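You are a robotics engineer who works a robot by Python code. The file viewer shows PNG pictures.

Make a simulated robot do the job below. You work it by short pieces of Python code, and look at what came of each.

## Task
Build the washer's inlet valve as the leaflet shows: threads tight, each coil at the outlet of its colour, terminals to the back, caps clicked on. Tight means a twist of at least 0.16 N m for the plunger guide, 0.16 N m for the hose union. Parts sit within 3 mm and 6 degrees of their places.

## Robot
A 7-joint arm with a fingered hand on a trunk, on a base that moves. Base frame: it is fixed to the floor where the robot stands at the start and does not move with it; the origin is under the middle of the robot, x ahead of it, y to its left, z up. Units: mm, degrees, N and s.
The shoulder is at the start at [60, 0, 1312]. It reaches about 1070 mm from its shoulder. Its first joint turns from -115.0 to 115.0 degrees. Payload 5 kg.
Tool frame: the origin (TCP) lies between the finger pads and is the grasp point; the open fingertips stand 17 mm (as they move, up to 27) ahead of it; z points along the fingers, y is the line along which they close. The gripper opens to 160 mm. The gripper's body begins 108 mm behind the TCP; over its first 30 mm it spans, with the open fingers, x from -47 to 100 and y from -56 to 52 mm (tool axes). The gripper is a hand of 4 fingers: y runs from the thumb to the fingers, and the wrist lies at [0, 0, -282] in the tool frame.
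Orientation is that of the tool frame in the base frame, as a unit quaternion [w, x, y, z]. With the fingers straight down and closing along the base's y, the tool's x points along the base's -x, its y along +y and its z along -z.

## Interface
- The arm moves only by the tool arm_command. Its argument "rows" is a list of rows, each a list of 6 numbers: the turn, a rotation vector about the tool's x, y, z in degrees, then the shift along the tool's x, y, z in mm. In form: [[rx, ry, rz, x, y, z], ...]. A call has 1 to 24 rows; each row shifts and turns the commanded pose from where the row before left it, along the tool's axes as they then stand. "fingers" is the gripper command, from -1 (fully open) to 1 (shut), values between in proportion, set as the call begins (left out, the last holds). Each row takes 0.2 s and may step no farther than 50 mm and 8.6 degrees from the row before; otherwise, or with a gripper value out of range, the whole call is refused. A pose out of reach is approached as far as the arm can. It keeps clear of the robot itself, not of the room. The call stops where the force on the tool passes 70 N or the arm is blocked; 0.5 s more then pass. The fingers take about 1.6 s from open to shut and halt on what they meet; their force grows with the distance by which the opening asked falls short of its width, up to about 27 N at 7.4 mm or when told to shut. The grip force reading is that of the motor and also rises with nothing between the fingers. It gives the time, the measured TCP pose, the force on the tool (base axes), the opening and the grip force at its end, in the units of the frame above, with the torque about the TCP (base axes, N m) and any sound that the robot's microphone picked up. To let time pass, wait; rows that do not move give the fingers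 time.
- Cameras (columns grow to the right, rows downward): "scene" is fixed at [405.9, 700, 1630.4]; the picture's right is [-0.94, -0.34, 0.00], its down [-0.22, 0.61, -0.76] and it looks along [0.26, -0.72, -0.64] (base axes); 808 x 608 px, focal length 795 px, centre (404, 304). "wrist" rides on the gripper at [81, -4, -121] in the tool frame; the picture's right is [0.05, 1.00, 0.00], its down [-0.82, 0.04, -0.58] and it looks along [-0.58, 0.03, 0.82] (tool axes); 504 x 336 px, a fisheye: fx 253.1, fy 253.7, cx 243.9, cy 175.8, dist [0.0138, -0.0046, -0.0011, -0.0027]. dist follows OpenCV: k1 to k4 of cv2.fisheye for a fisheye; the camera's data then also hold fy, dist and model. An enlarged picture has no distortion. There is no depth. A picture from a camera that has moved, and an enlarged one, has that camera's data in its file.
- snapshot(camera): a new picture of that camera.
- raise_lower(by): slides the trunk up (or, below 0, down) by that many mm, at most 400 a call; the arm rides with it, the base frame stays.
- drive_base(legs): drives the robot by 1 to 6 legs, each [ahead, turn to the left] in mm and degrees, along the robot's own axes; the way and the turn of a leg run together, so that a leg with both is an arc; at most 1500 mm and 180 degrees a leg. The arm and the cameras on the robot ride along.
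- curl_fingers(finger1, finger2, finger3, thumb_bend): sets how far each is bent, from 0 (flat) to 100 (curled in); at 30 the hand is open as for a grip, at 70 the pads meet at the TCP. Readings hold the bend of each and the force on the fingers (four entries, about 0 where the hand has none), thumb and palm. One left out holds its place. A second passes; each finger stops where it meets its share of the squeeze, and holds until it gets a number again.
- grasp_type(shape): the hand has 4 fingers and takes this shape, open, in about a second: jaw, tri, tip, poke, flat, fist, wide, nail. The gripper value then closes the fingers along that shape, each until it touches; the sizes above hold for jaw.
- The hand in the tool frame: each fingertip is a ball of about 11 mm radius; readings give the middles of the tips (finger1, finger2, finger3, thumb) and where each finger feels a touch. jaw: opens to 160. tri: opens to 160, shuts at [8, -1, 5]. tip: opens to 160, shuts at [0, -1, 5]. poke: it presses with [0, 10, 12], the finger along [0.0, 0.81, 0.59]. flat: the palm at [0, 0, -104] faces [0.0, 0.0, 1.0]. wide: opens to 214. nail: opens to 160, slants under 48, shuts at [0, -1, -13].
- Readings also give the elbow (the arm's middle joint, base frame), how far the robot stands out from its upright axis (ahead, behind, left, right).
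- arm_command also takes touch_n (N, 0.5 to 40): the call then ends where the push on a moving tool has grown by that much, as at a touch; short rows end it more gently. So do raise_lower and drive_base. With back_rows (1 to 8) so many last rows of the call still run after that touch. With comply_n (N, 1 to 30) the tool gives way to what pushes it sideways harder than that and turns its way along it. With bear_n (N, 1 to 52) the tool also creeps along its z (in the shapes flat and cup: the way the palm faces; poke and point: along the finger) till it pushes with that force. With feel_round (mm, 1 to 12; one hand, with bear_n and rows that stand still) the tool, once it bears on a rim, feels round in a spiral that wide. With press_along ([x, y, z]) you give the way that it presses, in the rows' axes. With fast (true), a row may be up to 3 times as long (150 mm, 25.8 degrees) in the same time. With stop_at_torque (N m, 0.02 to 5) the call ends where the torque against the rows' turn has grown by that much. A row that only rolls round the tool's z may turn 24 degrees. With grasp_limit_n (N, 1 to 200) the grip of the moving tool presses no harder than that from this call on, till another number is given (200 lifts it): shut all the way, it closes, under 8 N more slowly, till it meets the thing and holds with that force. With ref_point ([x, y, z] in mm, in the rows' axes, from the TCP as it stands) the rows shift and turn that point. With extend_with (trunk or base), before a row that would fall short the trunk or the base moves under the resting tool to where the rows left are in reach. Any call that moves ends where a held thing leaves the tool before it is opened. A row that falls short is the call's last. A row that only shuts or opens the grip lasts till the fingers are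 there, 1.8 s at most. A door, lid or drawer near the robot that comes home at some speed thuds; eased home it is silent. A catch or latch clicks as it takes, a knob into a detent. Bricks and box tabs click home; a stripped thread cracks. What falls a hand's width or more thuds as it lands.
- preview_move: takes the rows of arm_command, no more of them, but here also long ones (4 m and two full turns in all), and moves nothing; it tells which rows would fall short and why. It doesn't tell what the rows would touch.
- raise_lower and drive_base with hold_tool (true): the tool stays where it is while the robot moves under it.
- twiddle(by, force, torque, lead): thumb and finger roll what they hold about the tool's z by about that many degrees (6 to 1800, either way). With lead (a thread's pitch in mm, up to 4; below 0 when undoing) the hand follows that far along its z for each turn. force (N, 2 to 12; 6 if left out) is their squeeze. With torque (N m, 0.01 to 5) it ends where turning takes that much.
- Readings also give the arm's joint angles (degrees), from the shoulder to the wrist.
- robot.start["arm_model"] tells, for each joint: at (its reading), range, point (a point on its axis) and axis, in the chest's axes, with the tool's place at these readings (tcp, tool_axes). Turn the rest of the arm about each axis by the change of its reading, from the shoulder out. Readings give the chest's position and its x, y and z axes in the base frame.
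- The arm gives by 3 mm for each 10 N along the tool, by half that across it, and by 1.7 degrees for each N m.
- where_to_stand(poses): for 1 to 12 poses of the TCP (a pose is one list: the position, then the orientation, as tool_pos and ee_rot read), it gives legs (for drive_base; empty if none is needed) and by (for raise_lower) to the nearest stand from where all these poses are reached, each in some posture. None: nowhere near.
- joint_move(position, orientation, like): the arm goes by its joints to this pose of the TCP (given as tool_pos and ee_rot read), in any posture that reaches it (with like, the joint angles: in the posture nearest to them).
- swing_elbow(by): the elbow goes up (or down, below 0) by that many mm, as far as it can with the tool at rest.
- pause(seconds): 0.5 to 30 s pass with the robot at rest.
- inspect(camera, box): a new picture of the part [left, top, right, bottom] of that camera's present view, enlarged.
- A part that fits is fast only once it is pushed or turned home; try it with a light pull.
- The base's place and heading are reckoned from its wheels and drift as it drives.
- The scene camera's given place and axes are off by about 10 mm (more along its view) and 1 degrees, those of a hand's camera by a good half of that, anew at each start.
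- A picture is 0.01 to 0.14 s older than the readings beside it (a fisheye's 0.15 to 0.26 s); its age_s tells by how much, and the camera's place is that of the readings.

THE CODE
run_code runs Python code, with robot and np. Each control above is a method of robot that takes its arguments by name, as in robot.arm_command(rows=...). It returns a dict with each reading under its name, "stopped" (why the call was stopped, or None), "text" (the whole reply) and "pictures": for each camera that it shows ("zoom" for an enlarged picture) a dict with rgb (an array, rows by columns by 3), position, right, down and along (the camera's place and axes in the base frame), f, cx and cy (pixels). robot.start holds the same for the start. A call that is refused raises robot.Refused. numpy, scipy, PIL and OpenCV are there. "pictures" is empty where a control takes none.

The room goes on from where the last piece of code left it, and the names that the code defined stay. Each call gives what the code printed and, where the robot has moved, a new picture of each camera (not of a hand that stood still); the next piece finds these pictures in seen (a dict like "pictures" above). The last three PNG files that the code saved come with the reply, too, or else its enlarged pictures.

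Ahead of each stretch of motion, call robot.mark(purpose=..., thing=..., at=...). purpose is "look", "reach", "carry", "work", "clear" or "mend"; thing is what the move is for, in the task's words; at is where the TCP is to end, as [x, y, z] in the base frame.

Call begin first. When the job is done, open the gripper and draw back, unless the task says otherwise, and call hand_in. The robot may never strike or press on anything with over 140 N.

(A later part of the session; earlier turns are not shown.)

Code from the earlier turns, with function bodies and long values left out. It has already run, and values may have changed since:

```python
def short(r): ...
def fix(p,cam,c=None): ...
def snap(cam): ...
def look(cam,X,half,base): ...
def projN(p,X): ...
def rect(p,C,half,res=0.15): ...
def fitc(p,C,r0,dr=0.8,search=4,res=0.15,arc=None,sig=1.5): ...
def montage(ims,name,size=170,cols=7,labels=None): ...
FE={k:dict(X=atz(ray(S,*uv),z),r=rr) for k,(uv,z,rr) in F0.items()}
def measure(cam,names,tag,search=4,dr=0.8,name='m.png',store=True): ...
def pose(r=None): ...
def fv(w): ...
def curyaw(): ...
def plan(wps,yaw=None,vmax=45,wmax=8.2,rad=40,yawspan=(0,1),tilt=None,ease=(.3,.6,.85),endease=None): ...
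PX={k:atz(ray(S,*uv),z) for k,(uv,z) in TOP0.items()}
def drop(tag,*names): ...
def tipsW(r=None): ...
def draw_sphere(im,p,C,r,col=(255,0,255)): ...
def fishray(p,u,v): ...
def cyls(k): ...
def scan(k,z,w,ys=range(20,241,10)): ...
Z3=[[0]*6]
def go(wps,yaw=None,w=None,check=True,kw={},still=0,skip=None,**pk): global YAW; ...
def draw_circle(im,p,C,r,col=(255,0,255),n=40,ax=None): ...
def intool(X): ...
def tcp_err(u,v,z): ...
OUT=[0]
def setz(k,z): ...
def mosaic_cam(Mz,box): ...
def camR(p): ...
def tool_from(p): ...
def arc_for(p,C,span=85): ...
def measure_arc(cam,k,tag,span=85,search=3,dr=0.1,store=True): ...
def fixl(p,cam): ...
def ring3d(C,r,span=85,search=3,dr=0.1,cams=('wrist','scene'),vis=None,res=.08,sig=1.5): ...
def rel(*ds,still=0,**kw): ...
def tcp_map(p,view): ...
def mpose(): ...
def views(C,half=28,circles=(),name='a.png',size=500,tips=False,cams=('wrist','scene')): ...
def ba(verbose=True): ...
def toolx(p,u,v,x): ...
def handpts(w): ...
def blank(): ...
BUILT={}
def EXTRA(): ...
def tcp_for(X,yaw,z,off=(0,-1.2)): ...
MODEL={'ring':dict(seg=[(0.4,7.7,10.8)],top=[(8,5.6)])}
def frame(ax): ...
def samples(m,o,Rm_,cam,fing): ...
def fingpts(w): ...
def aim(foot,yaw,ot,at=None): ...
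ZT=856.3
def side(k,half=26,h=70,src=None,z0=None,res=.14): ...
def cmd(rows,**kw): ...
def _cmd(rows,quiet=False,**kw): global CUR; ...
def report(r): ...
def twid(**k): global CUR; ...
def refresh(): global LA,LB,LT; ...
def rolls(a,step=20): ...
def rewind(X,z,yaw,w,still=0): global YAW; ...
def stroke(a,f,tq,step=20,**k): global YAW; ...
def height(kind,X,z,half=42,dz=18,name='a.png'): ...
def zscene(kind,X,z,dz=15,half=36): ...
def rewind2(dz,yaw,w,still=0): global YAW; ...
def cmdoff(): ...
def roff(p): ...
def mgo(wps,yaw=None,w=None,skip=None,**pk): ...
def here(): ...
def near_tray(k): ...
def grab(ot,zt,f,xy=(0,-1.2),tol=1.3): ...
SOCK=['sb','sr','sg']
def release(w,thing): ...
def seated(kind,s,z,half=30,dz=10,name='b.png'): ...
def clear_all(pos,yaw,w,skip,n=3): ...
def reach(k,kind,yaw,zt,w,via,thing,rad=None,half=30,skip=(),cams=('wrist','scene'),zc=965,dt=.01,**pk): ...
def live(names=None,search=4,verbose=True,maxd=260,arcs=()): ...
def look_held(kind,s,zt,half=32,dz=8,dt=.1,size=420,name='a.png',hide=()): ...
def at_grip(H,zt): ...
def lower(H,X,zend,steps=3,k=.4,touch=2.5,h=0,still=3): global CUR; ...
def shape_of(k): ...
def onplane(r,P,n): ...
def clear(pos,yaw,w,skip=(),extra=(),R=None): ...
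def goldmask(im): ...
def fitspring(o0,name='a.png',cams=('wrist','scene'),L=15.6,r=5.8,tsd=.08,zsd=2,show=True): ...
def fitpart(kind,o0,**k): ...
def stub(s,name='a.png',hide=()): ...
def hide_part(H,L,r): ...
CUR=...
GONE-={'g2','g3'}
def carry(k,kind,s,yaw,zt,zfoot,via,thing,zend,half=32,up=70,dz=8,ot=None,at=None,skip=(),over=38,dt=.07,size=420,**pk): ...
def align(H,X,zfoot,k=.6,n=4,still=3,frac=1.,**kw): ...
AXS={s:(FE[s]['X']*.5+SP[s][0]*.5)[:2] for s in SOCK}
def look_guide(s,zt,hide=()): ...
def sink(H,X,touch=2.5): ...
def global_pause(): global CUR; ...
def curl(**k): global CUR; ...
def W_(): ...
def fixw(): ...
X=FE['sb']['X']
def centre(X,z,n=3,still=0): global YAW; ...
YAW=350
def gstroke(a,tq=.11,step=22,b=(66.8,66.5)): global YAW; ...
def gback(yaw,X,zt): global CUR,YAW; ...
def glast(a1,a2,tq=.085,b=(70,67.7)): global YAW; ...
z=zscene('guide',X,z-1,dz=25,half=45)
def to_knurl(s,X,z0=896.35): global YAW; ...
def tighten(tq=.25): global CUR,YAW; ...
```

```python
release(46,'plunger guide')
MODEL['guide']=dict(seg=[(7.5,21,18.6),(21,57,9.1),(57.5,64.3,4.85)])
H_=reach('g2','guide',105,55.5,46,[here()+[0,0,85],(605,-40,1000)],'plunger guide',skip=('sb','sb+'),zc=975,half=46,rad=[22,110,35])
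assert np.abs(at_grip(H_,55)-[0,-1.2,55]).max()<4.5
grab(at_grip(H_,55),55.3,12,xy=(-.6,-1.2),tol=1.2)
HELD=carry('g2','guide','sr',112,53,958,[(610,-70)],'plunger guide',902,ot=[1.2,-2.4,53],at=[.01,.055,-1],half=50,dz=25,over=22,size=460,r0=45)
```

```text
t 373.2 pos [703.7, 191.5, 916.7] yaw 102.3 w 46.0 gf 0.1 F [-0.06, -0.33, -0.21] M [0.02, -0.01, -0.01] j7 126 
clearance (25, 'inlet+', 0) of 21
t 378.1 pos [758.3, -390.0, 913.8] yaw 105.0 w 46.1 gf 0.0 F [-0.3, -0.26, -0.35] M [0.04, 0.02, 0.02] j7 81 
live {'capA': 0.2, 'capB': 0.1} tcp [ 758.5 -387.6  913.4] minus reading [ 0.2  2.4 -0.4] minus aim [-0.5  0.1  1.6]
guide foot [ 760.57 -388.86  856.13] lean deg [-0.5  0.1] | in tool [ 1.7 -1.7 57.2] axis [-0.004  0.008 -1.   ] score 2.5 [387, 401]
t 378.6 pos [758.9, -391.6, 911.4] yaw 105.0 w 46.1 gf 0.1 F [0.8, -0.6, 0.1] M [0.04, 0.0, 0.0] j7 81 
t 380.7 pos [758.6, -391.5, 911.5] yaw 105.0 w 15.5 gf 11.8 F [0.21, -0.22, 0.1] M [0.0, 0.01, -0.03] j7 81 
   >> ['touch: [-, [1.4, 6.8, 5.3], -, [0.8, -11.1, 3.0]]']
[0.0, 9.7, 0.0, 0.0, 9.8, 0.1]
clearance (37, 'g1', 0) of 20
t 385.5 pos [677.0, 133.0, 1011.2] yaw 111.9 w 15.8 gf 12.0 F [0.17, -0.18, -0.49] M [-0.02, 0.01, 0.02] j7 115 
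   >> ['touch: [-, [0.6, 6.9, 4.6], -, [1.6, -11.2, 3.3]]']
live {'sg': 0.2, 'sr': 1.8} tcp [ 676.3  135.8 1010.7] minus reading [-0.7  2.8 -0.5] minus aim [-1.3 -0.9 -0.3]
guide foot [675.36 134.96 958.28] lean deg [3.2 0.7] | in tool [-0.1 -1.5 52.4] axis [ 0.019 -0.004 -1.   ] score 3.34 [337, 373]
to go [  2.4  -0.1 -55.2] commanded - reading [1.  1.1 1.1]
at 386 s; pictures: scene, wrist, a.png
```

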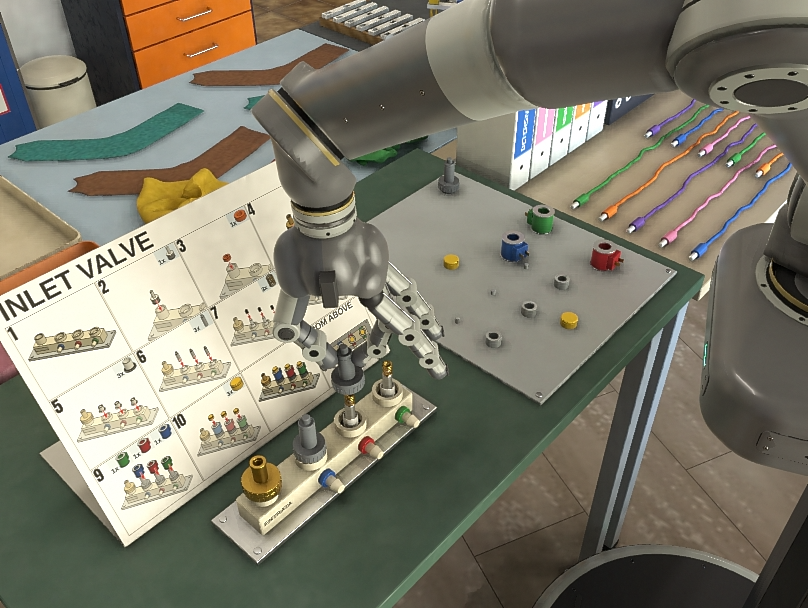

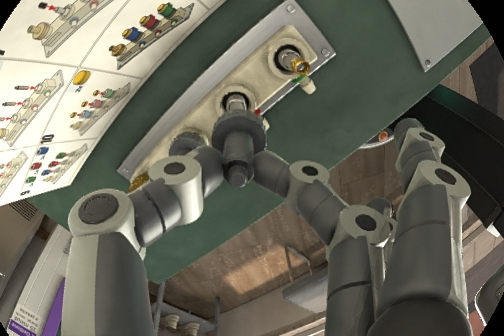

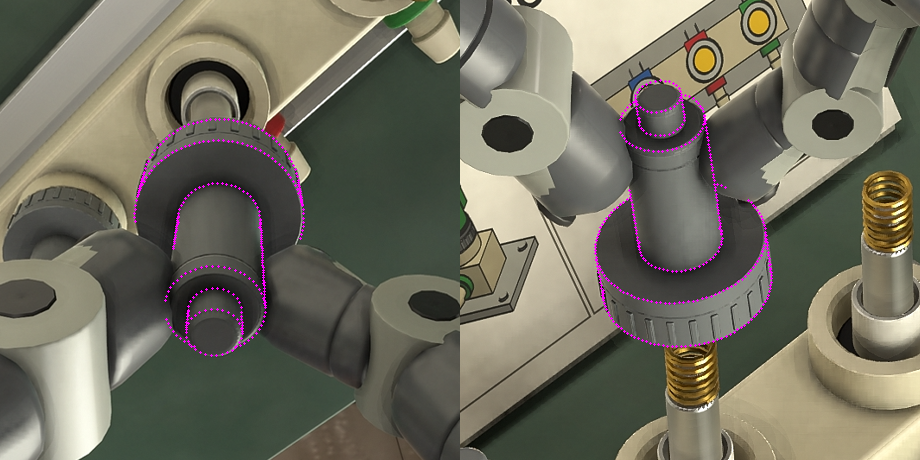

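```python
HELD=look_guide('sr',52)
align(HELD,AXS['sr'],951.8)
HELD=look_guide('sr',52)
if np.hypot(*(AXS['sr']-HELD[0][:2]))<1.7 and np.hypot(*HELD[1][:2])<.025:
    sink(HELD,AXS['sr']);HELD=look_guide('sr',52)
```

```text
live {'sg': 0.0} tcp [ 676.3  135.7 1010.5] minus reading [-0.7  2.7 -0.7] minus aim [ 0.1 -0.1 -0.2]
guide foot [675.4  134.89 958.18] lean deg [3.2 0.6] | in tool [-0.1 -1.5 52.3] axis [ 0.02  -0.005 -1.   ] score 3.34 [337, 373]
to go [ 1.6 -0.1] commanded - reading [1.  1.1 1.1] [0.0, 9.6, 0.0, 0.0, 9.4, 0.1]
t 387.0 pos [675.6, 131.4, 1004.6] yaw 111.9 w 15.8 gf 12.6 F [-0.15, 0.47, 0.02] M [-0.02, -0.01, 0.02] j7 114 
   >> ['touch: [-, [0.8, 7.0, 4.6], -, [0.5, -11.1, 1.9]]']
live {'sg': 0.1} tcp [ 675.4  135.  1004.3] minus reading [-0.2  3.6 -0.3] minus aim [1.  0.6 0.9]
guide foot [677.14 134.45 952.23] lean deg [0.4 0.4] | in tool [ 0.  -1.4 52.1] axis [ 0.018 -0.01  -1.   ] score 3.11 [337, 366]
to go [-0.1  0.3] commanded - reading [0.5 1.1 0.3] [0.1, 9.5, 0.0, 0.0, 9.5, 0.1]
t 390.9 pos [675.3, 132.9, 955.7] yaw 111.9 w 14.5 gf 12.5 F [2.6, 0.3, -1.1] M [-0.01, 0.03, -0.03] j7 112 STOP stopped in row 17: the force on the tool changed by as much as was asked; the commanded pose now lies on the row's line, as far along as the tool got
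   >> ['touch: [-, [0.9, 6.8, 4.5], -, [0.9, -10.6, 5.0]]']
   at rest F [2.42, 0.69, -0.26] [675.3, 132.9, 955.7]
foot z about 903.3
live {'sg': 0.0} tcp [675.6 135.  955. ] minus reading [ 0.3  2.1 -0.7] minus aim 
guide foot [677.67 134.48 902.12] lean deg [-0.3  0.9] | in tool [ 0.2 -1.7 52.9] axis [ 0.003 -0.002 -1.   ] score 2.92 [330, 349]
to go [-0.7  0.3] commanded - reading [ 0.7 -0.7 -0. ] [0.1, 8.6, 0.0, 0.0, 11.1, 0.1]
at 391 s; pictures: scene, wrist, a.png
```

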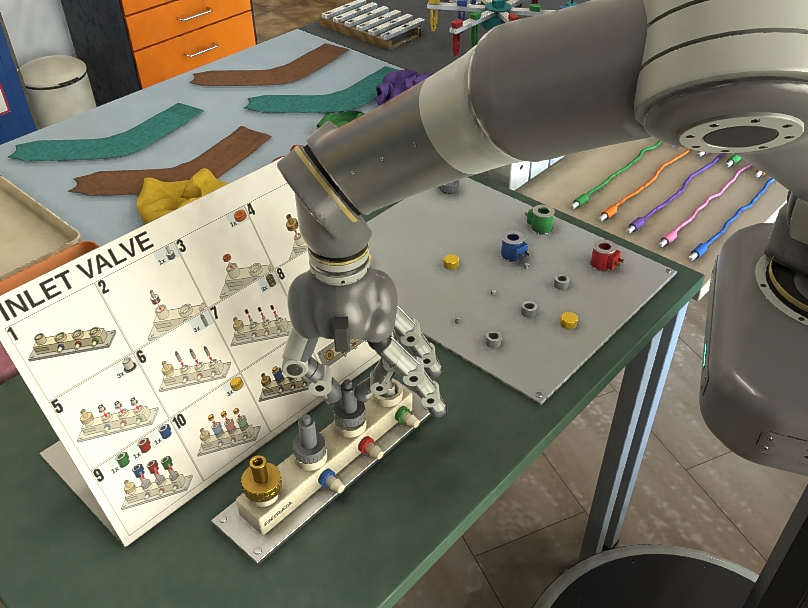

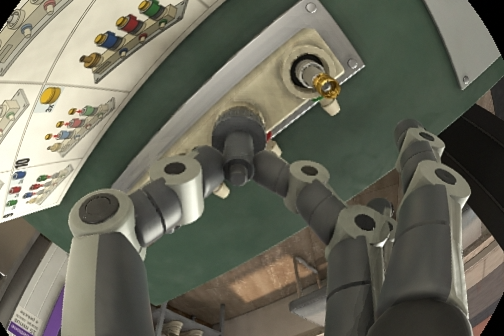

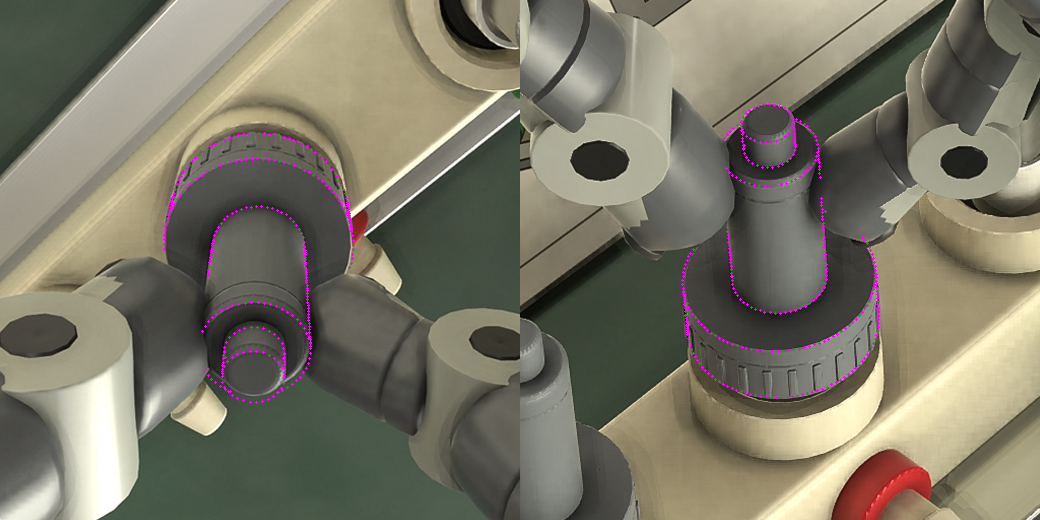

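```python
def gback(yaw,X,zt,first=False):
    global YAW,CUR
    CUR=robot.curl_fingers(**(dict(finger1=27,finger3=27) if first else {}),finger2=63,thumb_bend=63);fixw()
    if first: cmd(centre(X,zt)+rolls(YAW-yaw,23),grasp_limit_n=27)
    else:
        d=pose()[1].T@(np.r_[X[:2],zt]-here());cmd([[0,0,0]+[float(x) for x in d]]+rolls(YAW-yaw,23))
    YAW=yaw;fixw()
def swing_ok(s,zt=950.5):
    OUT[0]=1;X=FE[s]['X'];c=sorted(clear(np.r_[X[:2],zt],y,29,(),[e for e in EXTRA() if not e[0].startswith(s)])+(y,) for y in range(100,405,5));print(c[:3]);return c[0][0]
X=FE['sr']['X'];assert swing_ok('sr')>=4
robot.mark(purpose='work',thing='plunger guide',at=[677.8,134.9,951]);z=901.6
for i in range(3):
    gback(400,X,z+54,first=(i==0))
    st=gstroke(295,b=(70,67.7));z0=z
    z=zscene('guide',X,z-1.3,dz=25,half=45);print('z',z)
    if st or z0-z<1: break
```

```text
[(6, 'sb+', 330), (6, 'sb+', 335), (6, 'sb+', 340)]
t 396.1 pos [677.9, 132.8, 956.3] yaw 40.5 w 109.2 gf 0.1 F [-0.5, 0.5, -0.6] M [-0.04, -0.01, 0.02] j7 -116 
t 397.3 pos [678.6, 131.8, 955.4] yaw 40.1 w 102.9 gf 11.2 F [0.96, -1.27, 0.7] M [0.08, 0.04, 0.02] j7 -116 
   >> ['touch: [-, [-0.5, 8.2, 7.7], -, [1.5, -10.3, 3.2]]']
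    [[30.2, 94.7, 4.4], [-0.2, 16.1, 8.1], [-30.5, 92.9, 5.1], [-0.2, -20.3, 4.2]] [27.0, 67.0, 27.0, 66.0] [0.0, 10.2, 0.1, 0.0, 12.7, 0.0]
t 400.7 pos [679.3, 130.5, 955.7] yaw 105.0 w 101.8 gf 10.3 F [1.8, -3.8, -0.1] M [-0.06, 0.07, 0.03] j7 118 
   >> ['touch: [-, [-1.4, 9.4, 8.8], -, [0.3, -8.8, 2.1]]']
    [0.0, 10.0, 0.0, 0.0, 10.5, 0.0] yaw 105.0
z 900.4
t 405.1 pos [678.6, 133.2, 953.2] yaw 40.5 w 109.5 gf 0.0 F [-0.6, 0.0, -0.8] M [-0.01, 0.01, 0.0] j7 -116 
t 406.4 pos [679.3, 131.1, 955.3] yaw 40.1 w 102.7 gf 11.2 F [0.17, -0.25, 0.66] M [0.01, 0.02, -0.02] j7 -116 
   >> ['touch: [-, [-0.4, 8.6, 8.0], -, [1.8, -10.4, 5.4]]']
    [[30.2, 94.7, 4.4], [-0.5, 17.4, 8.4], [-30.5, 92.9, 5.1], [0.0, -18.6, 5.1]] [27.0, 66.0, 27.0, 67.0] [0.0, 10.3, 0.2, 0.0, 12.1, 0.0]
t 410.0 pos [679.4, 131.9, 954.1] yaw 104.9 w 101.4 gf 10.1 F [3.2, -0.5, 0.7] M [-0.04, 0.03, 0.02] j7 118 
   >> ['touch: [-, [1.2, 8.9, 8.5], -, [0.1, -9.6, 2.3]]']
    [0.0, 8.9, 0.0, 0.0, 11.1, 0.0] yaw 104.9
z 898.95
t 414.6 pos [678.8, 132.6, 953.7] yaw 40.6 w 109.7 gf 0.1 F [-0.4, -0.9, -0.3] M [-0.03, -0.02, 0.0] j7 -116 
t 415.8 pos [679.2, 132.3, 953.8] yaw 40.6 w 102.9 gf 10.8 F [1.03, -0.9, 0.96] M [0.04, 0.05, -0.01] j7 -116 
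   >> ['touch: [-, [-0.1, 7.2, 7.9], -, [-1.5, -10.4, 3.3]]']
    [[30.2, 94.7, 4.4], [0.3, 15.9, 8.5], [-30.5, 92.9, 5.1], [0.2, -19.9, 3.6]] [27.0, 67.0, 27.0, 67.0] [0.0, 10.0, 0.0, 0.0, 12.3, 0.1]
t 419.2 pos [678.7, 130.8, 952.4] yaw 105.3 w 101.7 gf 10.3 F [3.3, -2.9, 0.0] M [-0.02, 0.07, 0.02] j7 117 
   >> ['touch: [-, [-1.1, 8.7, 7.5], -, [0.1, -9.1, 3.1]]']
    [0.1, 9.6, 0.0, 0.0, 11.2, 0.0] yaw 105.3
z 897.55
at 419 s; pictures: scene, wrist, a.png
```

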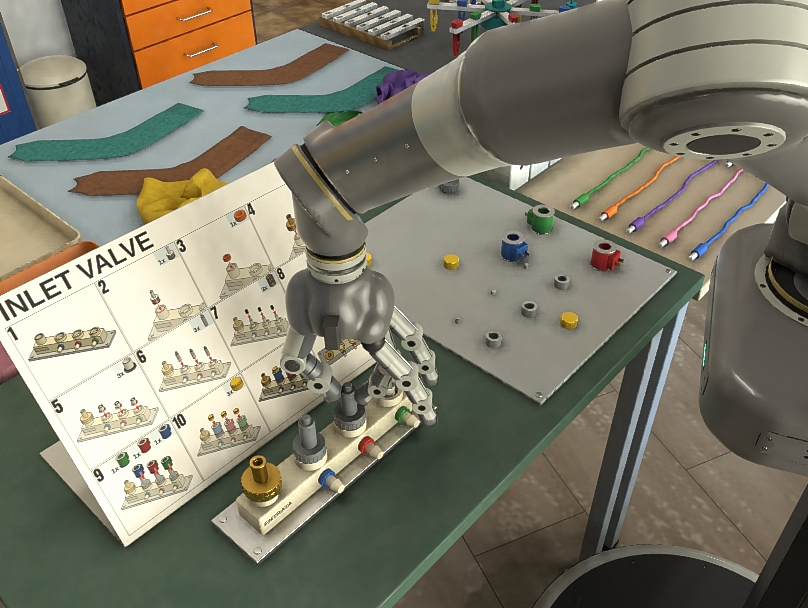

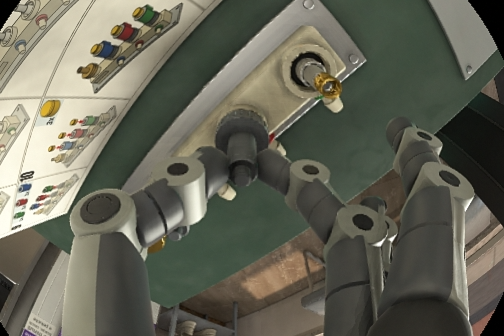

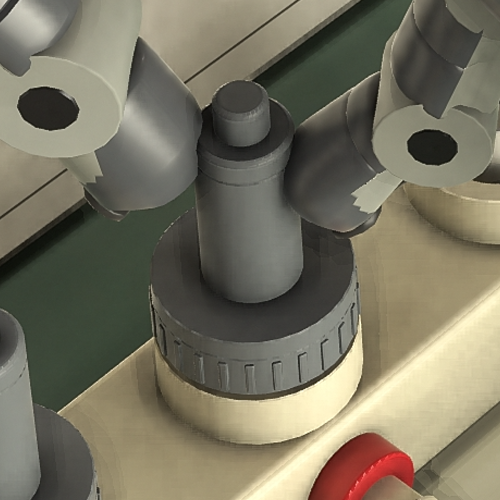

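```python
def to_knurl(s,X,z0=896.4,yaw=116):
    global YAW,CUR
    CUR=robot.curl_fingers(finger2=63,thumb_bend=63);fixw();OUT[0]=2;BUILT[s]=[(18.7,14.3),(9.2,51),(5,58)]
    zc=max(here()[2],951);d=pose()[1].T@(np.r_[X[:2],zc]-here())
    cmd([[0,0,0]+[float(x) for x in d]]+(rolls(YAW-yaw,23) if abs(YAW-yaw)>8 else []));fixw()
    if abs(YAW-yaw)>8: YAW=yaw
    mgo([np.r_[X[:2],z0+20.3]],yaw=yaw,w=51,vmax=11,still=3,skip=(s,s+'+'),endease=(.25,.5,.8))
    live([n for n in SOCK if not any(b[0]>15 for b in BUILT.get(n,[]))]);views(np.r_[X[:2],z0+22],half=46,size=420)
    H=fitpart('guide',np.r_[X[:2],z0],dt=.01,dp=1.5,zsd=.3,tries=800)
    print('at grip',(H[2]+H[3]*15).round(1),[(y,)+clear(here(),y,38,(),[e for e in EXTRA() if not e[0].startswith(s)]) for y in(116,100,85)],cmdoff().round(1));return H
gback(345,X,z+54)
st=glast(165,80)
z=zscene('guide',X,z-1,dz=25,half=45);print('z',z)
if st and z<896.9: H=to_knurl('sr',X,z)
```

```text
t 423.2 pos [677.8, 132.6, 952.7] yaw 345.7 w 109.8 gf 0.1 F [0.5, -0.4, 0.7] M [0.0, -0.03, -0.03] j7 -72 
t 424.4 pos [677.9, 132.2, 951.4] yaw 345.3 w 102.5 gf 10.7 F [-0.23, -0.94, 0.63] M [0.04, -0.03, 0.05] j7 -72 
   >> ['touch: [-, [-0.9, 7.1, 7.2], -, [-0.1, -10.0, 3.5]]']
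    [[30.2, 94.7, 4.4], [0.2, 15.6, 7.5], [-30.5, 92.9, 5.1], [0.3, -20.2, 3.4]] [27.0, 67.0, 27.0, 67.0] [0.0, 9.7, 0.0, 0.0, 11.2, 0.1]
t 429.6 pos [679.1, 135.2, 950.8] yaw 100.8 w 101.8 gf 9.3 F [-0.7, 0.8, 0.1] M [-0.03, 0.05, 0.07] j7 120 STOP stopped in row 20: the torque grew by the amount asked; the commanded pose is now the measured one
   >> ['touch: [-, [0.5, 8.8, 7.4], -, [1.5, -9.5, 4.4]]']
    [0.0, 8.3, 0.0, 0.0, 10.1, 0.1] yaw 100.8
z 895.75
t 431.7 pos [678.1, 132.0, 951.6] yaw 116.0 w 109.7 gf 0.0 F [-0.3, -1.0, -0.3] M [0.03, 0.0, -0.03] j7 108 
clearance (12, 'sb+', 4) of 6
t 433.5 pos [679.1, 132.3, 917.1] yaw 115.8 w 51.5 gf 0.0 F [0.35, 0.4, -0.18] M [-0.02, 0.02, 0.0] j7 106 
live {'sg': 0.0} tcp [678.1 134.7 916.7] minus reading [-1.   2.4 -0.4] minus aim [ 0.3 -0.2  0.6]
guide foot [677.37 135.68 896.23] lean deg [ 0.5 -1.4] | in tool [-1.2  0.2 20.5] axis [ 0.025  0.002 -1.   ] score 3.03 [385, 400]
at grip [-0.8  0.3  5.5] [(116, 13, 'sb+'), (100, 23, 'sb+'), (85, 31, 'sb+')] [-0.6  0.2  0. ]
at 434 s; pictures: scene, wrist, a.png
```

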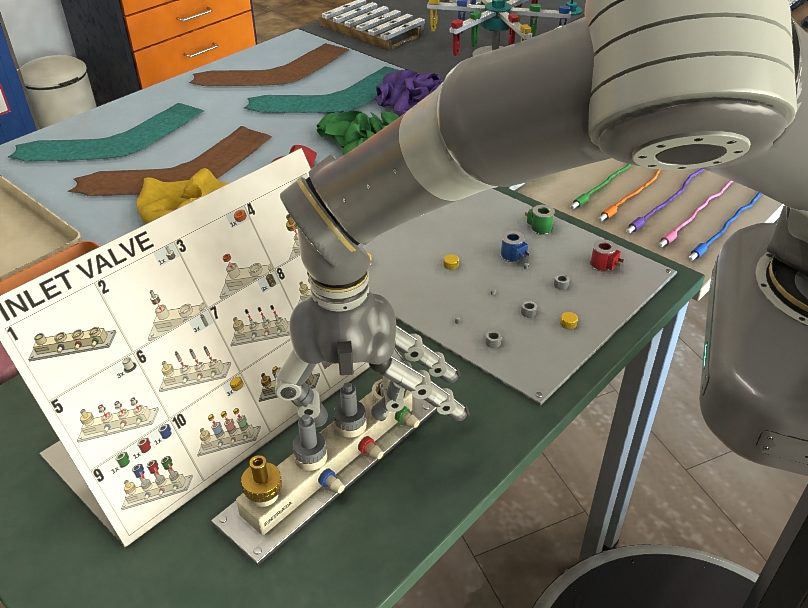

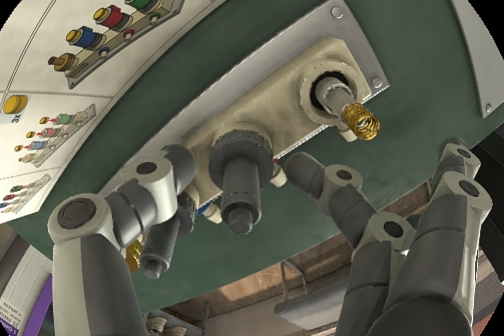

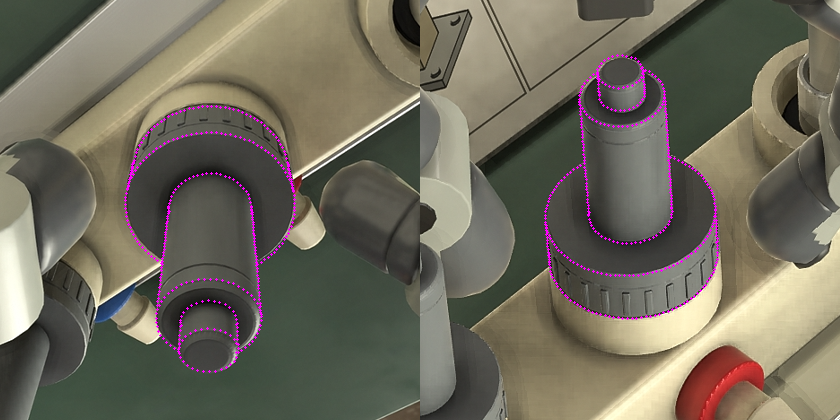

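```python
m=tighten();print('z',zscene('guide',X,896.3,dz=25,half=45))
OUT[0]=2;GONE.add('g2');scan('g1',ZT+56,46,range(85,112,3))
```

```text
t 434.8 pos [679.1, 132.3, 916.7] yaw 115.8 w 33.2 gf 20.8 F [0.17, -0.15, 0.08] M [-0.04, 0.01, 0.07] j7 106 
   >> ['touch: [-, [-0.3, 19.0, 5.9], -, [0.3, -17.7, 3.9]]']
[0.0, 13.0, 0.0, 0.0, 13.4, 0.0]
t 441.2 pos [679.3, 131.8, 918.2] yaw 72.3 w 32.6 gf 21.1 F [2.5, 0.3, -0.3] M [0.0, 0.0, 0.31] j7 143 
   >> ['touch: [-, [0.2, 17.9, 4.8], -, [-0.4, -17.9, 4.4]]']
[0.1, 17.9, 0.0, 0.0, 20.6, 0.1]
t 441.7 pos [679.3, 131.8, 918.2] yaw 72.3 w 32.6 gf 20.9 F [2.63, 0.53, 0.07] M [0.05, 0.04, 0.29] j7 143 
   >> ['touch: [-, [-0.3, 17.7, 4.8], -, [0.0, -17.9, 3.4]]']
twist [0.31, 0.29]
z 895.55
g1 85:3box 88:4box 91:5box 94:6box 97:7box 100:9box 103:11box 106:8box 109:2box
at 442 s; pictures: scene, wrist, a.png
```

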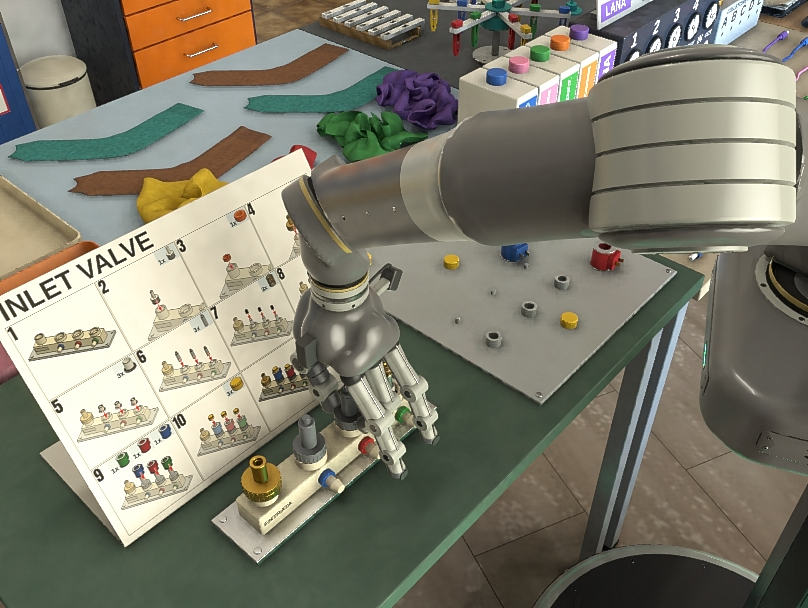

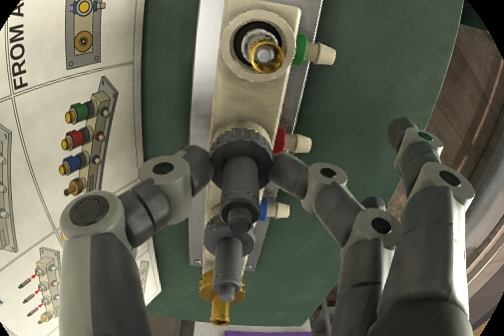

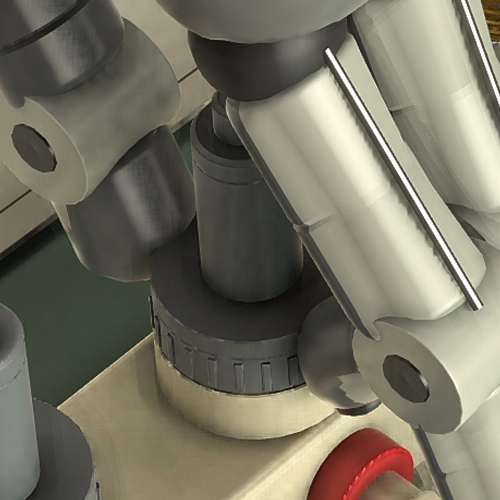

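```python
import inspect
print(here(),YAW)
```

```text
[678.09506895 135.99696715 916.06622175] 72.3
at 442 s; pictures: scene, wrist
```

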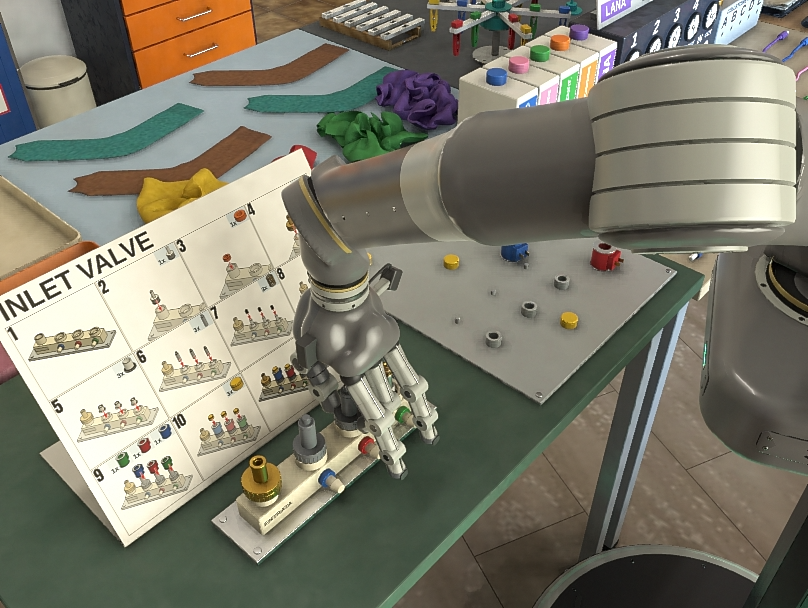

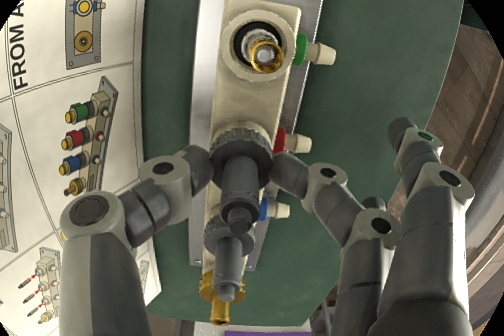

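```python
release(46,'plunger guide')
print(CUR['gripper_width'],CUR['fingertips'])
H_=reach('g1','guide',102,55.5,46,[here()+[0,0,85],(605,-40,1000)],'plunger guide',skip=('sr','sr+'),zc=975,half=46,rad=[22,110,35])
print(at_grip(H_,55))
```

```text
t 443.4 pos [677.9, 132.5, 918.8] yaw 71.8 w 45.8 gf 0.1 F [0.69, 0.22, -0.12] M [-0.03, 0.01, -0.05] j7 143 
45.8 [[30.4, 123.8, -14.0], [-0.1, 33.1, 5.7], [-30.2, 121.8, -12.1], [0.4, -36.2, 4.5]]
clearance (9, 'box', 20) of 21
t 448.3 pos [734.4, -456.5, 915.5] yaw 101.8 w 46.0 gf 0.0 F [0.24, -0.1, 0.07] M [-0.02, 0.0, 0.01] j7 80 
live nothing seen tcp [ 734.1 -455.3  914.3] minus reading [-0.3  1.2 -1.2] minus aim [ 0.1 -2.   2.5]
guide foot [ 735.6  -455.45  855.56] lean deg [ 0.5 -1. ] | in tool [ 0.4 -1.6 58.7] axis [ 0.022 -0.002 -1.   ] score 2.24 [392, 400]
[ 1.44191838 -1.73123611 58.73730928]
at 448 s; pictures: scene, wrist, a.png
```

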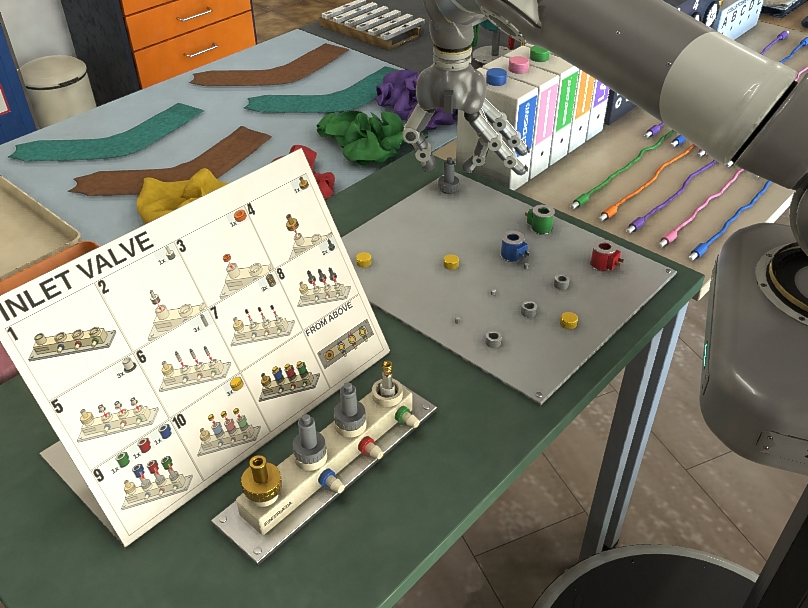

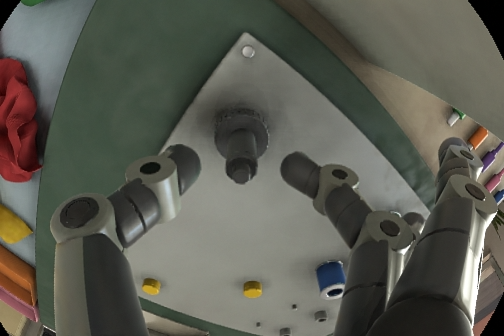

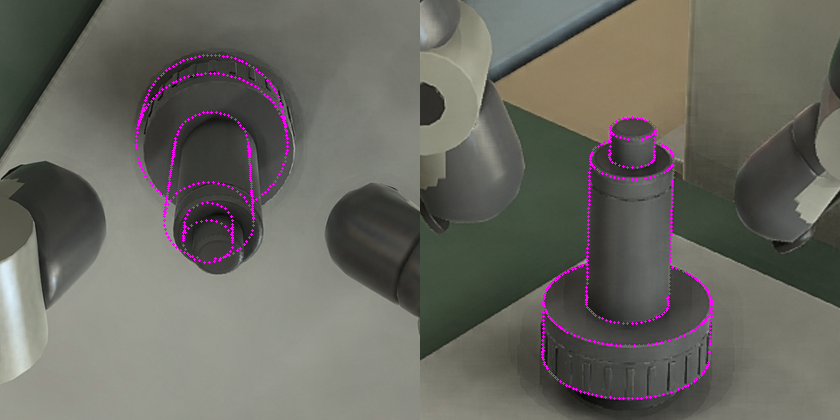

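```python
views(np.r_[PX['g1'][:2],ZT+40],half=46,size=520)
H_=fitpart('guide',np.r_[735,-454,ZT],dt=.01,dp=2.5,tries=2500,cams=('wrist',),zsd=1.5)
print(at_grip(H_,55),cmdoff())
```

```text
guide foot [ 733.96 -455.04  856.19] lean deg [-0.5  0.4] | in tool [-0.4 -0.1 58.1] axis [-0.007  0.01  -1.   ] score 2.67 [389]
[-0.72396138  0.40008806 58.11293588] [-0.19143165  1.45314368 -1.38462371]
at 448 s; pictures: scene, wrist, a.png
```

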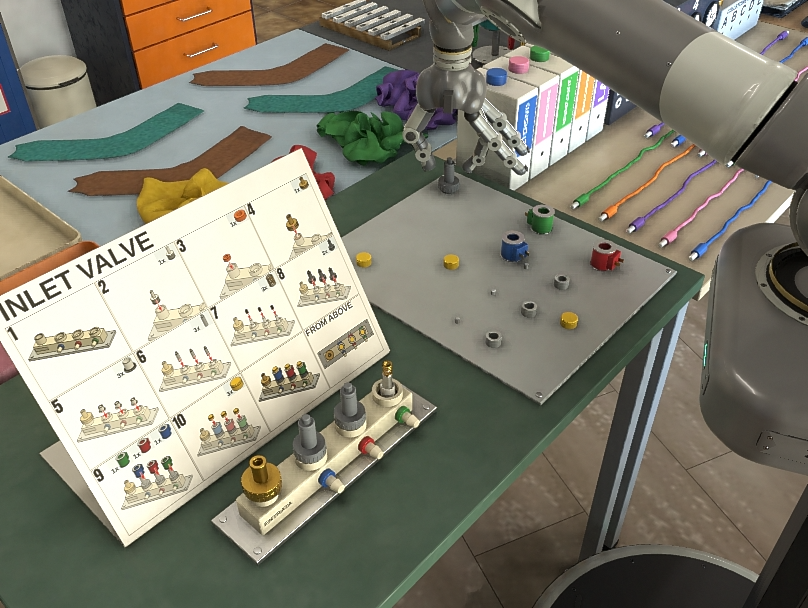

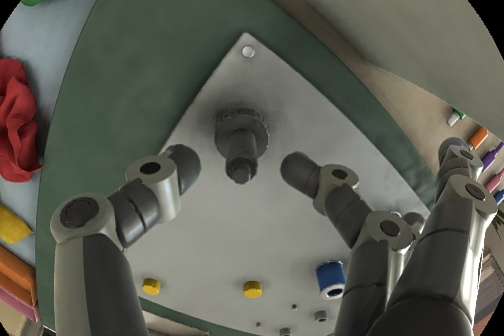

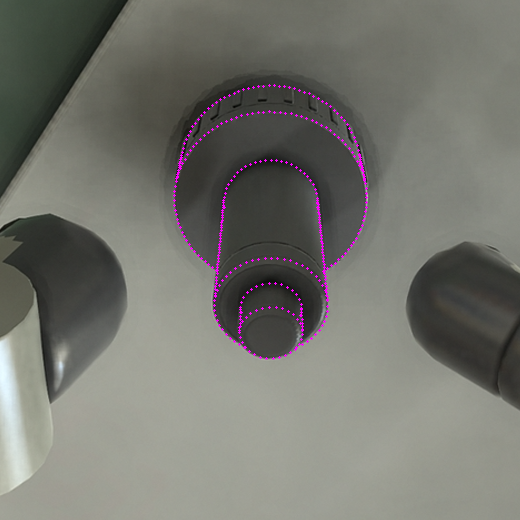

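```python
grab(np.array([-.55,0.,57.8]),55.3,12,xy=(-.6,-1.2),tol=1.2)
print(CUR['gripper_width'],CUR['fingertips'])
if 14<CUR['gripper_width']<20:
    HELD=carry('g1','guide','sg',112,53,958,[(600,-70)],'plunger guide',902,ot=[.5,-2,53],half=50,dz=25,over=22,size=460,r0=45)
```

```text
t 448.9 pos [733.2, -457.0, 910.7] yaw 101.8 w 46.0 gf 0.1 F [-0.3, -0.4, 0.3] M [0.04, 0.03, 0.02] j7 80 
t 450.6 pos [733.3, -457.0, 910.8] yaw 101.8 w 14.1 gf 12.0 F [-0.09, 0.06, 0.01] M [-0.01, 0.01, 0.02] j7 80 
   >> ['touch: [-, [0.3, 7.6, 5.6], -, [1.1, -9.6, 2.8]]']
[0.1, 9.3, 0.0, 0.0, 9.2, 0.0]
14.1 [[29.9, 120.2, -11.0], [0.4, 16.1, 5.7], [-30.2, 119.7, -10.3], [0.3, -18.7, 4.3]]
clearance (12, 'box', 0) of 20
t 455.4 pos [649.5, 70.8, 1013.3] yaw 112.2 w 13.7 gf 12.7 F [0.04, -0.22, 0.15] M [0.0, 0.0, 0.0] j7 109 
   >> ['touch: [-, [2.0, 8.0, 5.4], -, [0.7, -9.9, 2.6]]']
live {'sg': 0.4} tcp [ 648.1   75.3 1013.7] minus reading [-1.4  4.5  0.4] minus aim [-2.7  0.6  2.7]
guide foot [652.4   76.74 961.95] lean deg [-3.7 -3. ] | in tool [ 0.5 -4.3 51.7] axis [ 0.02   0.075 -0.997] score 3.19 [328, 356]
to go [  0.4  -1.7 -58.8] commanded - reading [-1.   1.3 -0.9]
at 455 s; pictures: scene, wrist, a.png
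```

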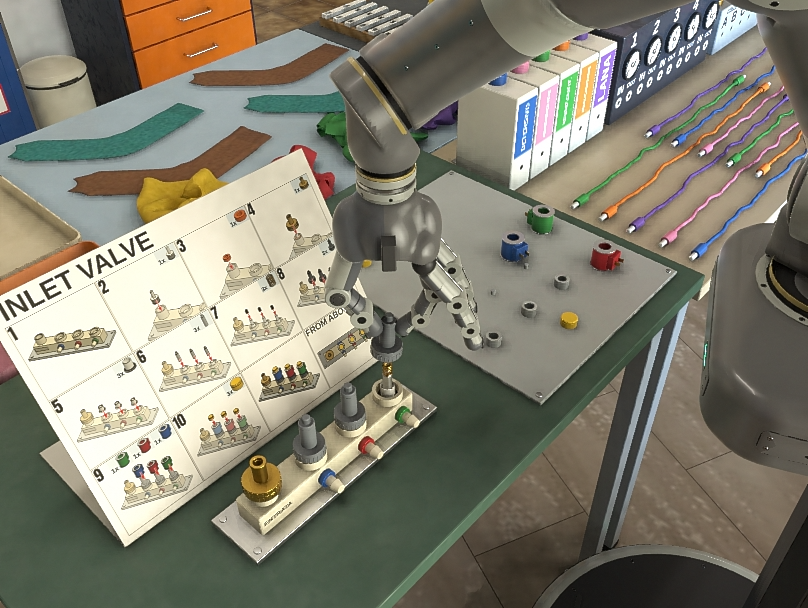

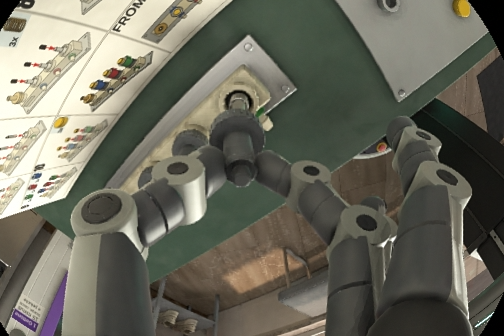

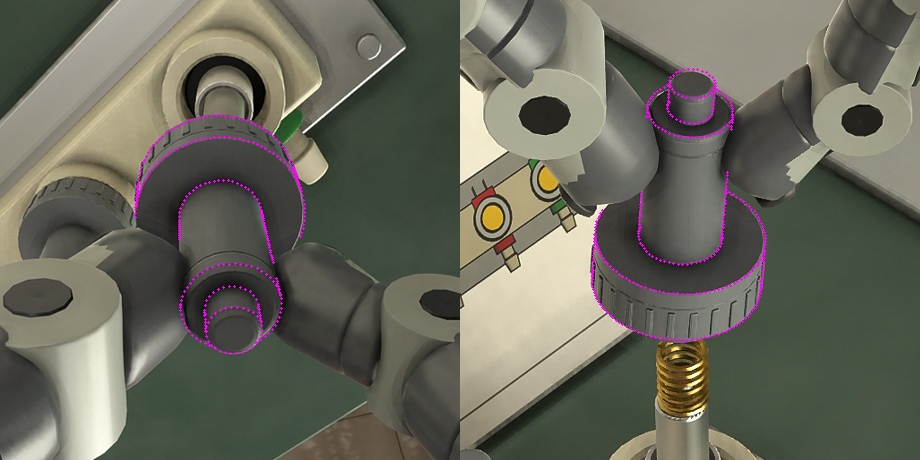

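```python
def look_guide2(s):
    live([],arcs=[s]);Pm,Rm=mpose();f=Pm+Rm@HELD[2]
    views(f+[0,0,18],half=54,size=560);H=fitpart('guide',f,ax0=Rm@HELD[3],dt=.03,dp=1.5,tries=1200)
    print('to go',(AXS[s]-H[0][:2]).round(1),'commanded - reading',cmdoff().round(1),CUR['finger forces']);return H
align(HELD,AXS['sg'],951.8)
HELD=look_guide2('sg')
```

```text
t 457.0 pos [652.2, 72.1, 1003.1] yaw 112.2 w 13.2 gf 5.5 F [0.22, -0.15, -0.03] M [-0.05, 0.0, 0.01] j7 112 
   >> ['touch: [-, [1.9, 7.9, 6.0], -, [1.9, -9.6, 3.6]]']
live {'sg': 0.4} tcp [ 651.    76.  1002.6] minus reading [-1.2  3.9 -0.5] minus aim [-0.8  0.4 -1.6]
guide foot [651.61  74.07 951.25] lean deg [1.1 0.3] | in tool [ 0.8 -3.6 51.3] axis [ 0.026  0.054 -0.998] score 3.15 [329, 345]
to go [0.6 0.9] commanded - reading [-0.1 -0.2 -0.4] [0.0, 5.5, 0.1, 0.1, 5.4, 0.1]
at 457 s; pictures: scene, wrist, a.png
```

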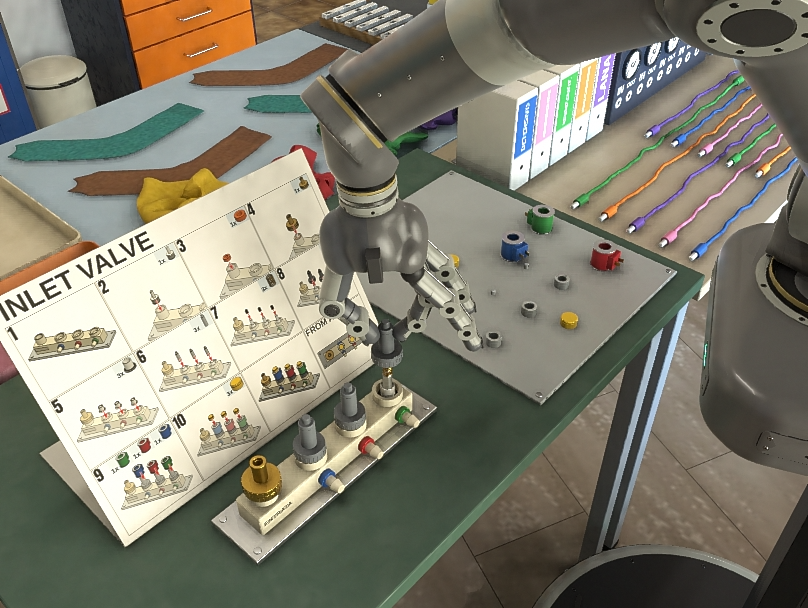

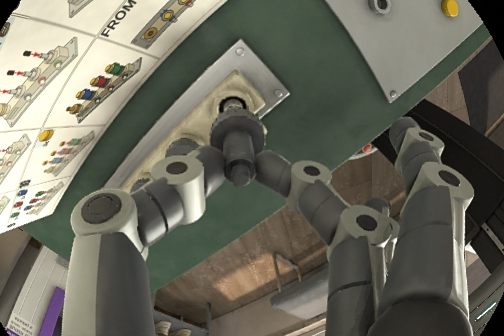

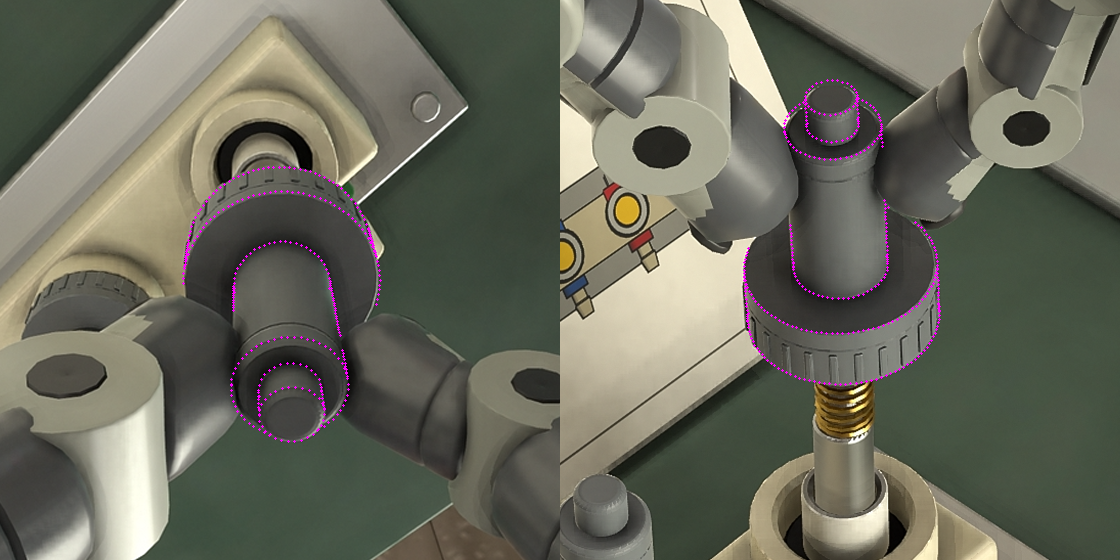

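```python
sink(HELD,AXS['sg'])
X=FE['sg']['X']
print(CUR['finger forces'],here())
z=zscene('guide',X,901.5,dz=25,half=45);print(z)
views([X[0],X[1],925],half=50,size=520)
```

```text
t 461.1 pos [652.7, 74.9, 955.1] yaw 112.2 w 13.3 gf 7.4 F [-0.3, 0.7, 1.4] M [-0.01, 0.01, 0.02] j7 110 STOP stopped in row 18: the force on the tool changed by as much as was asked; the commanded pose now lies on the row's line, as far along as the tool got
   >> ['touch: [-, [1.8, 8.8, 6.4], -, [2.2, -9.1, 3.7]]']
   at rest F [-0.2, -0.12, 0.93] [652.8, 74.9, 955.3]
foot z about 903.4
[0.1, 5.6, 0.0, 0.0, 5.2, 0.1] [652.57678688  75.94038727 953.30112773]
902.0
at 462 s; pictures: scene, wrist, a.png
```

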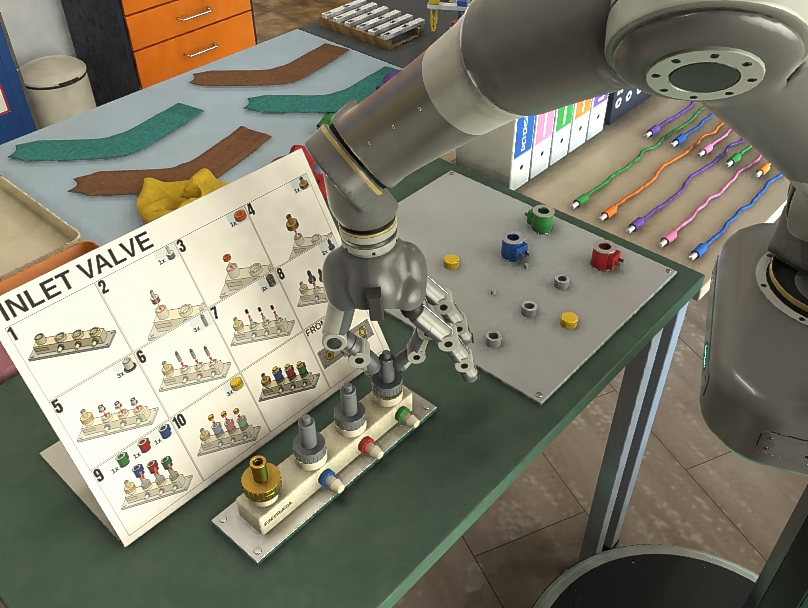

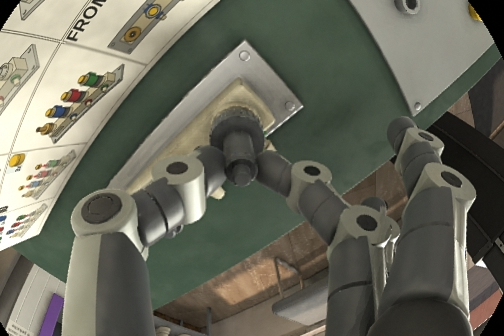

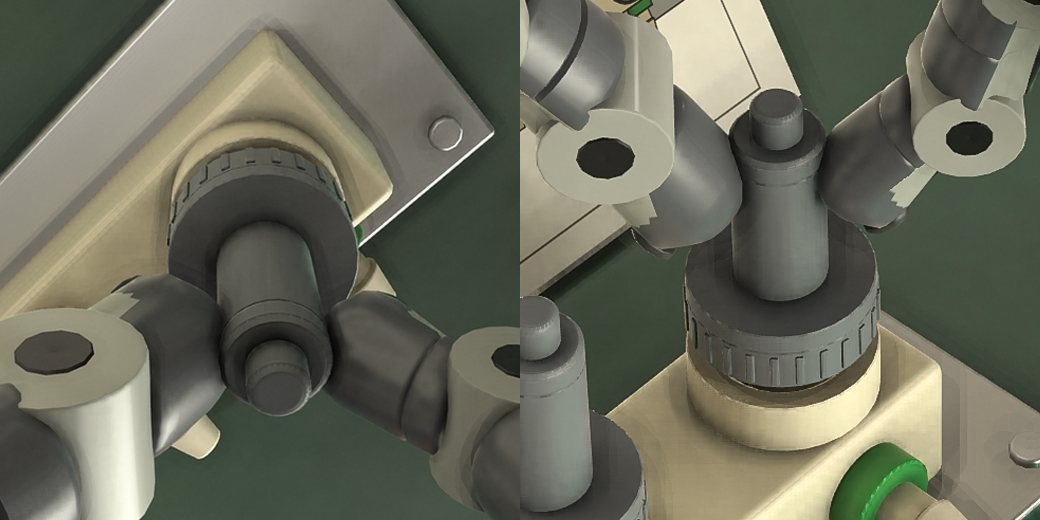

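```python
X=FE['sg']['X']
c=swing_ok('sg');z=901.7
if c>=4:
    robot.mark(purpose='work',thing='plunger guide',at=[round(X[0]),round(X[1]),951])
    gback(400,X,z+54,first=True)
    print(gstroke(295,b=(70,67.7)))
    z=zscene('guide',X,z-1.3,dz=25,half=45);print('z',z)
```

```text
[(6, 'sr+', 330), (6, 'sr+', 335), (6, 'sr+', 340)]
t 466.6 pos [652.4, 72.0, 955.8] yaw 40.2 w 109.7 gf 0.0 F [0.2, 0.5, 0.8] M [-0.01, -0.02, 0.04] j7 -120 
t 467.8 pos [652.5, 71.3, 956.3] yaw 39.9 w 102.5 gf 10.8 F [1.01, -1.64, 1.06] M [0.03, 0.02, -0.02] j7 -120 
   >> ['touch: [-, [1.8, 8.8, 8.3], -, [-1.0, -10.0, 5.4]]']
    [[30.3, 93.9, 4.7], [0.2, 17.5, 9.2], [-30.2, 94.6, 5.7], [0.0, -19.2, 4.8]] [27.0, 66.0, 27.0, 67.0] [0.1, 9.7, 0.0, 0.0, 12.6, 0.0]
t 471.2 pos [654.7, 72.2, 955.3] yaw 104.5 w 101.9 gf 9.1 F [-0.6, -3.7, 0.1] M [-0.06, 0.08, 0.05] j7 113 
   >> ['touch: [-, [-1.1, 9.3, 9.6], -, [0.4, -9.4, 4.1]]']
    [0.1, 9.6, 0.0, 0.0, 8.5, 0.1] yaw 104.5
None
z 900.5
at 471 s; pictures: scene, wrist, a.png
```

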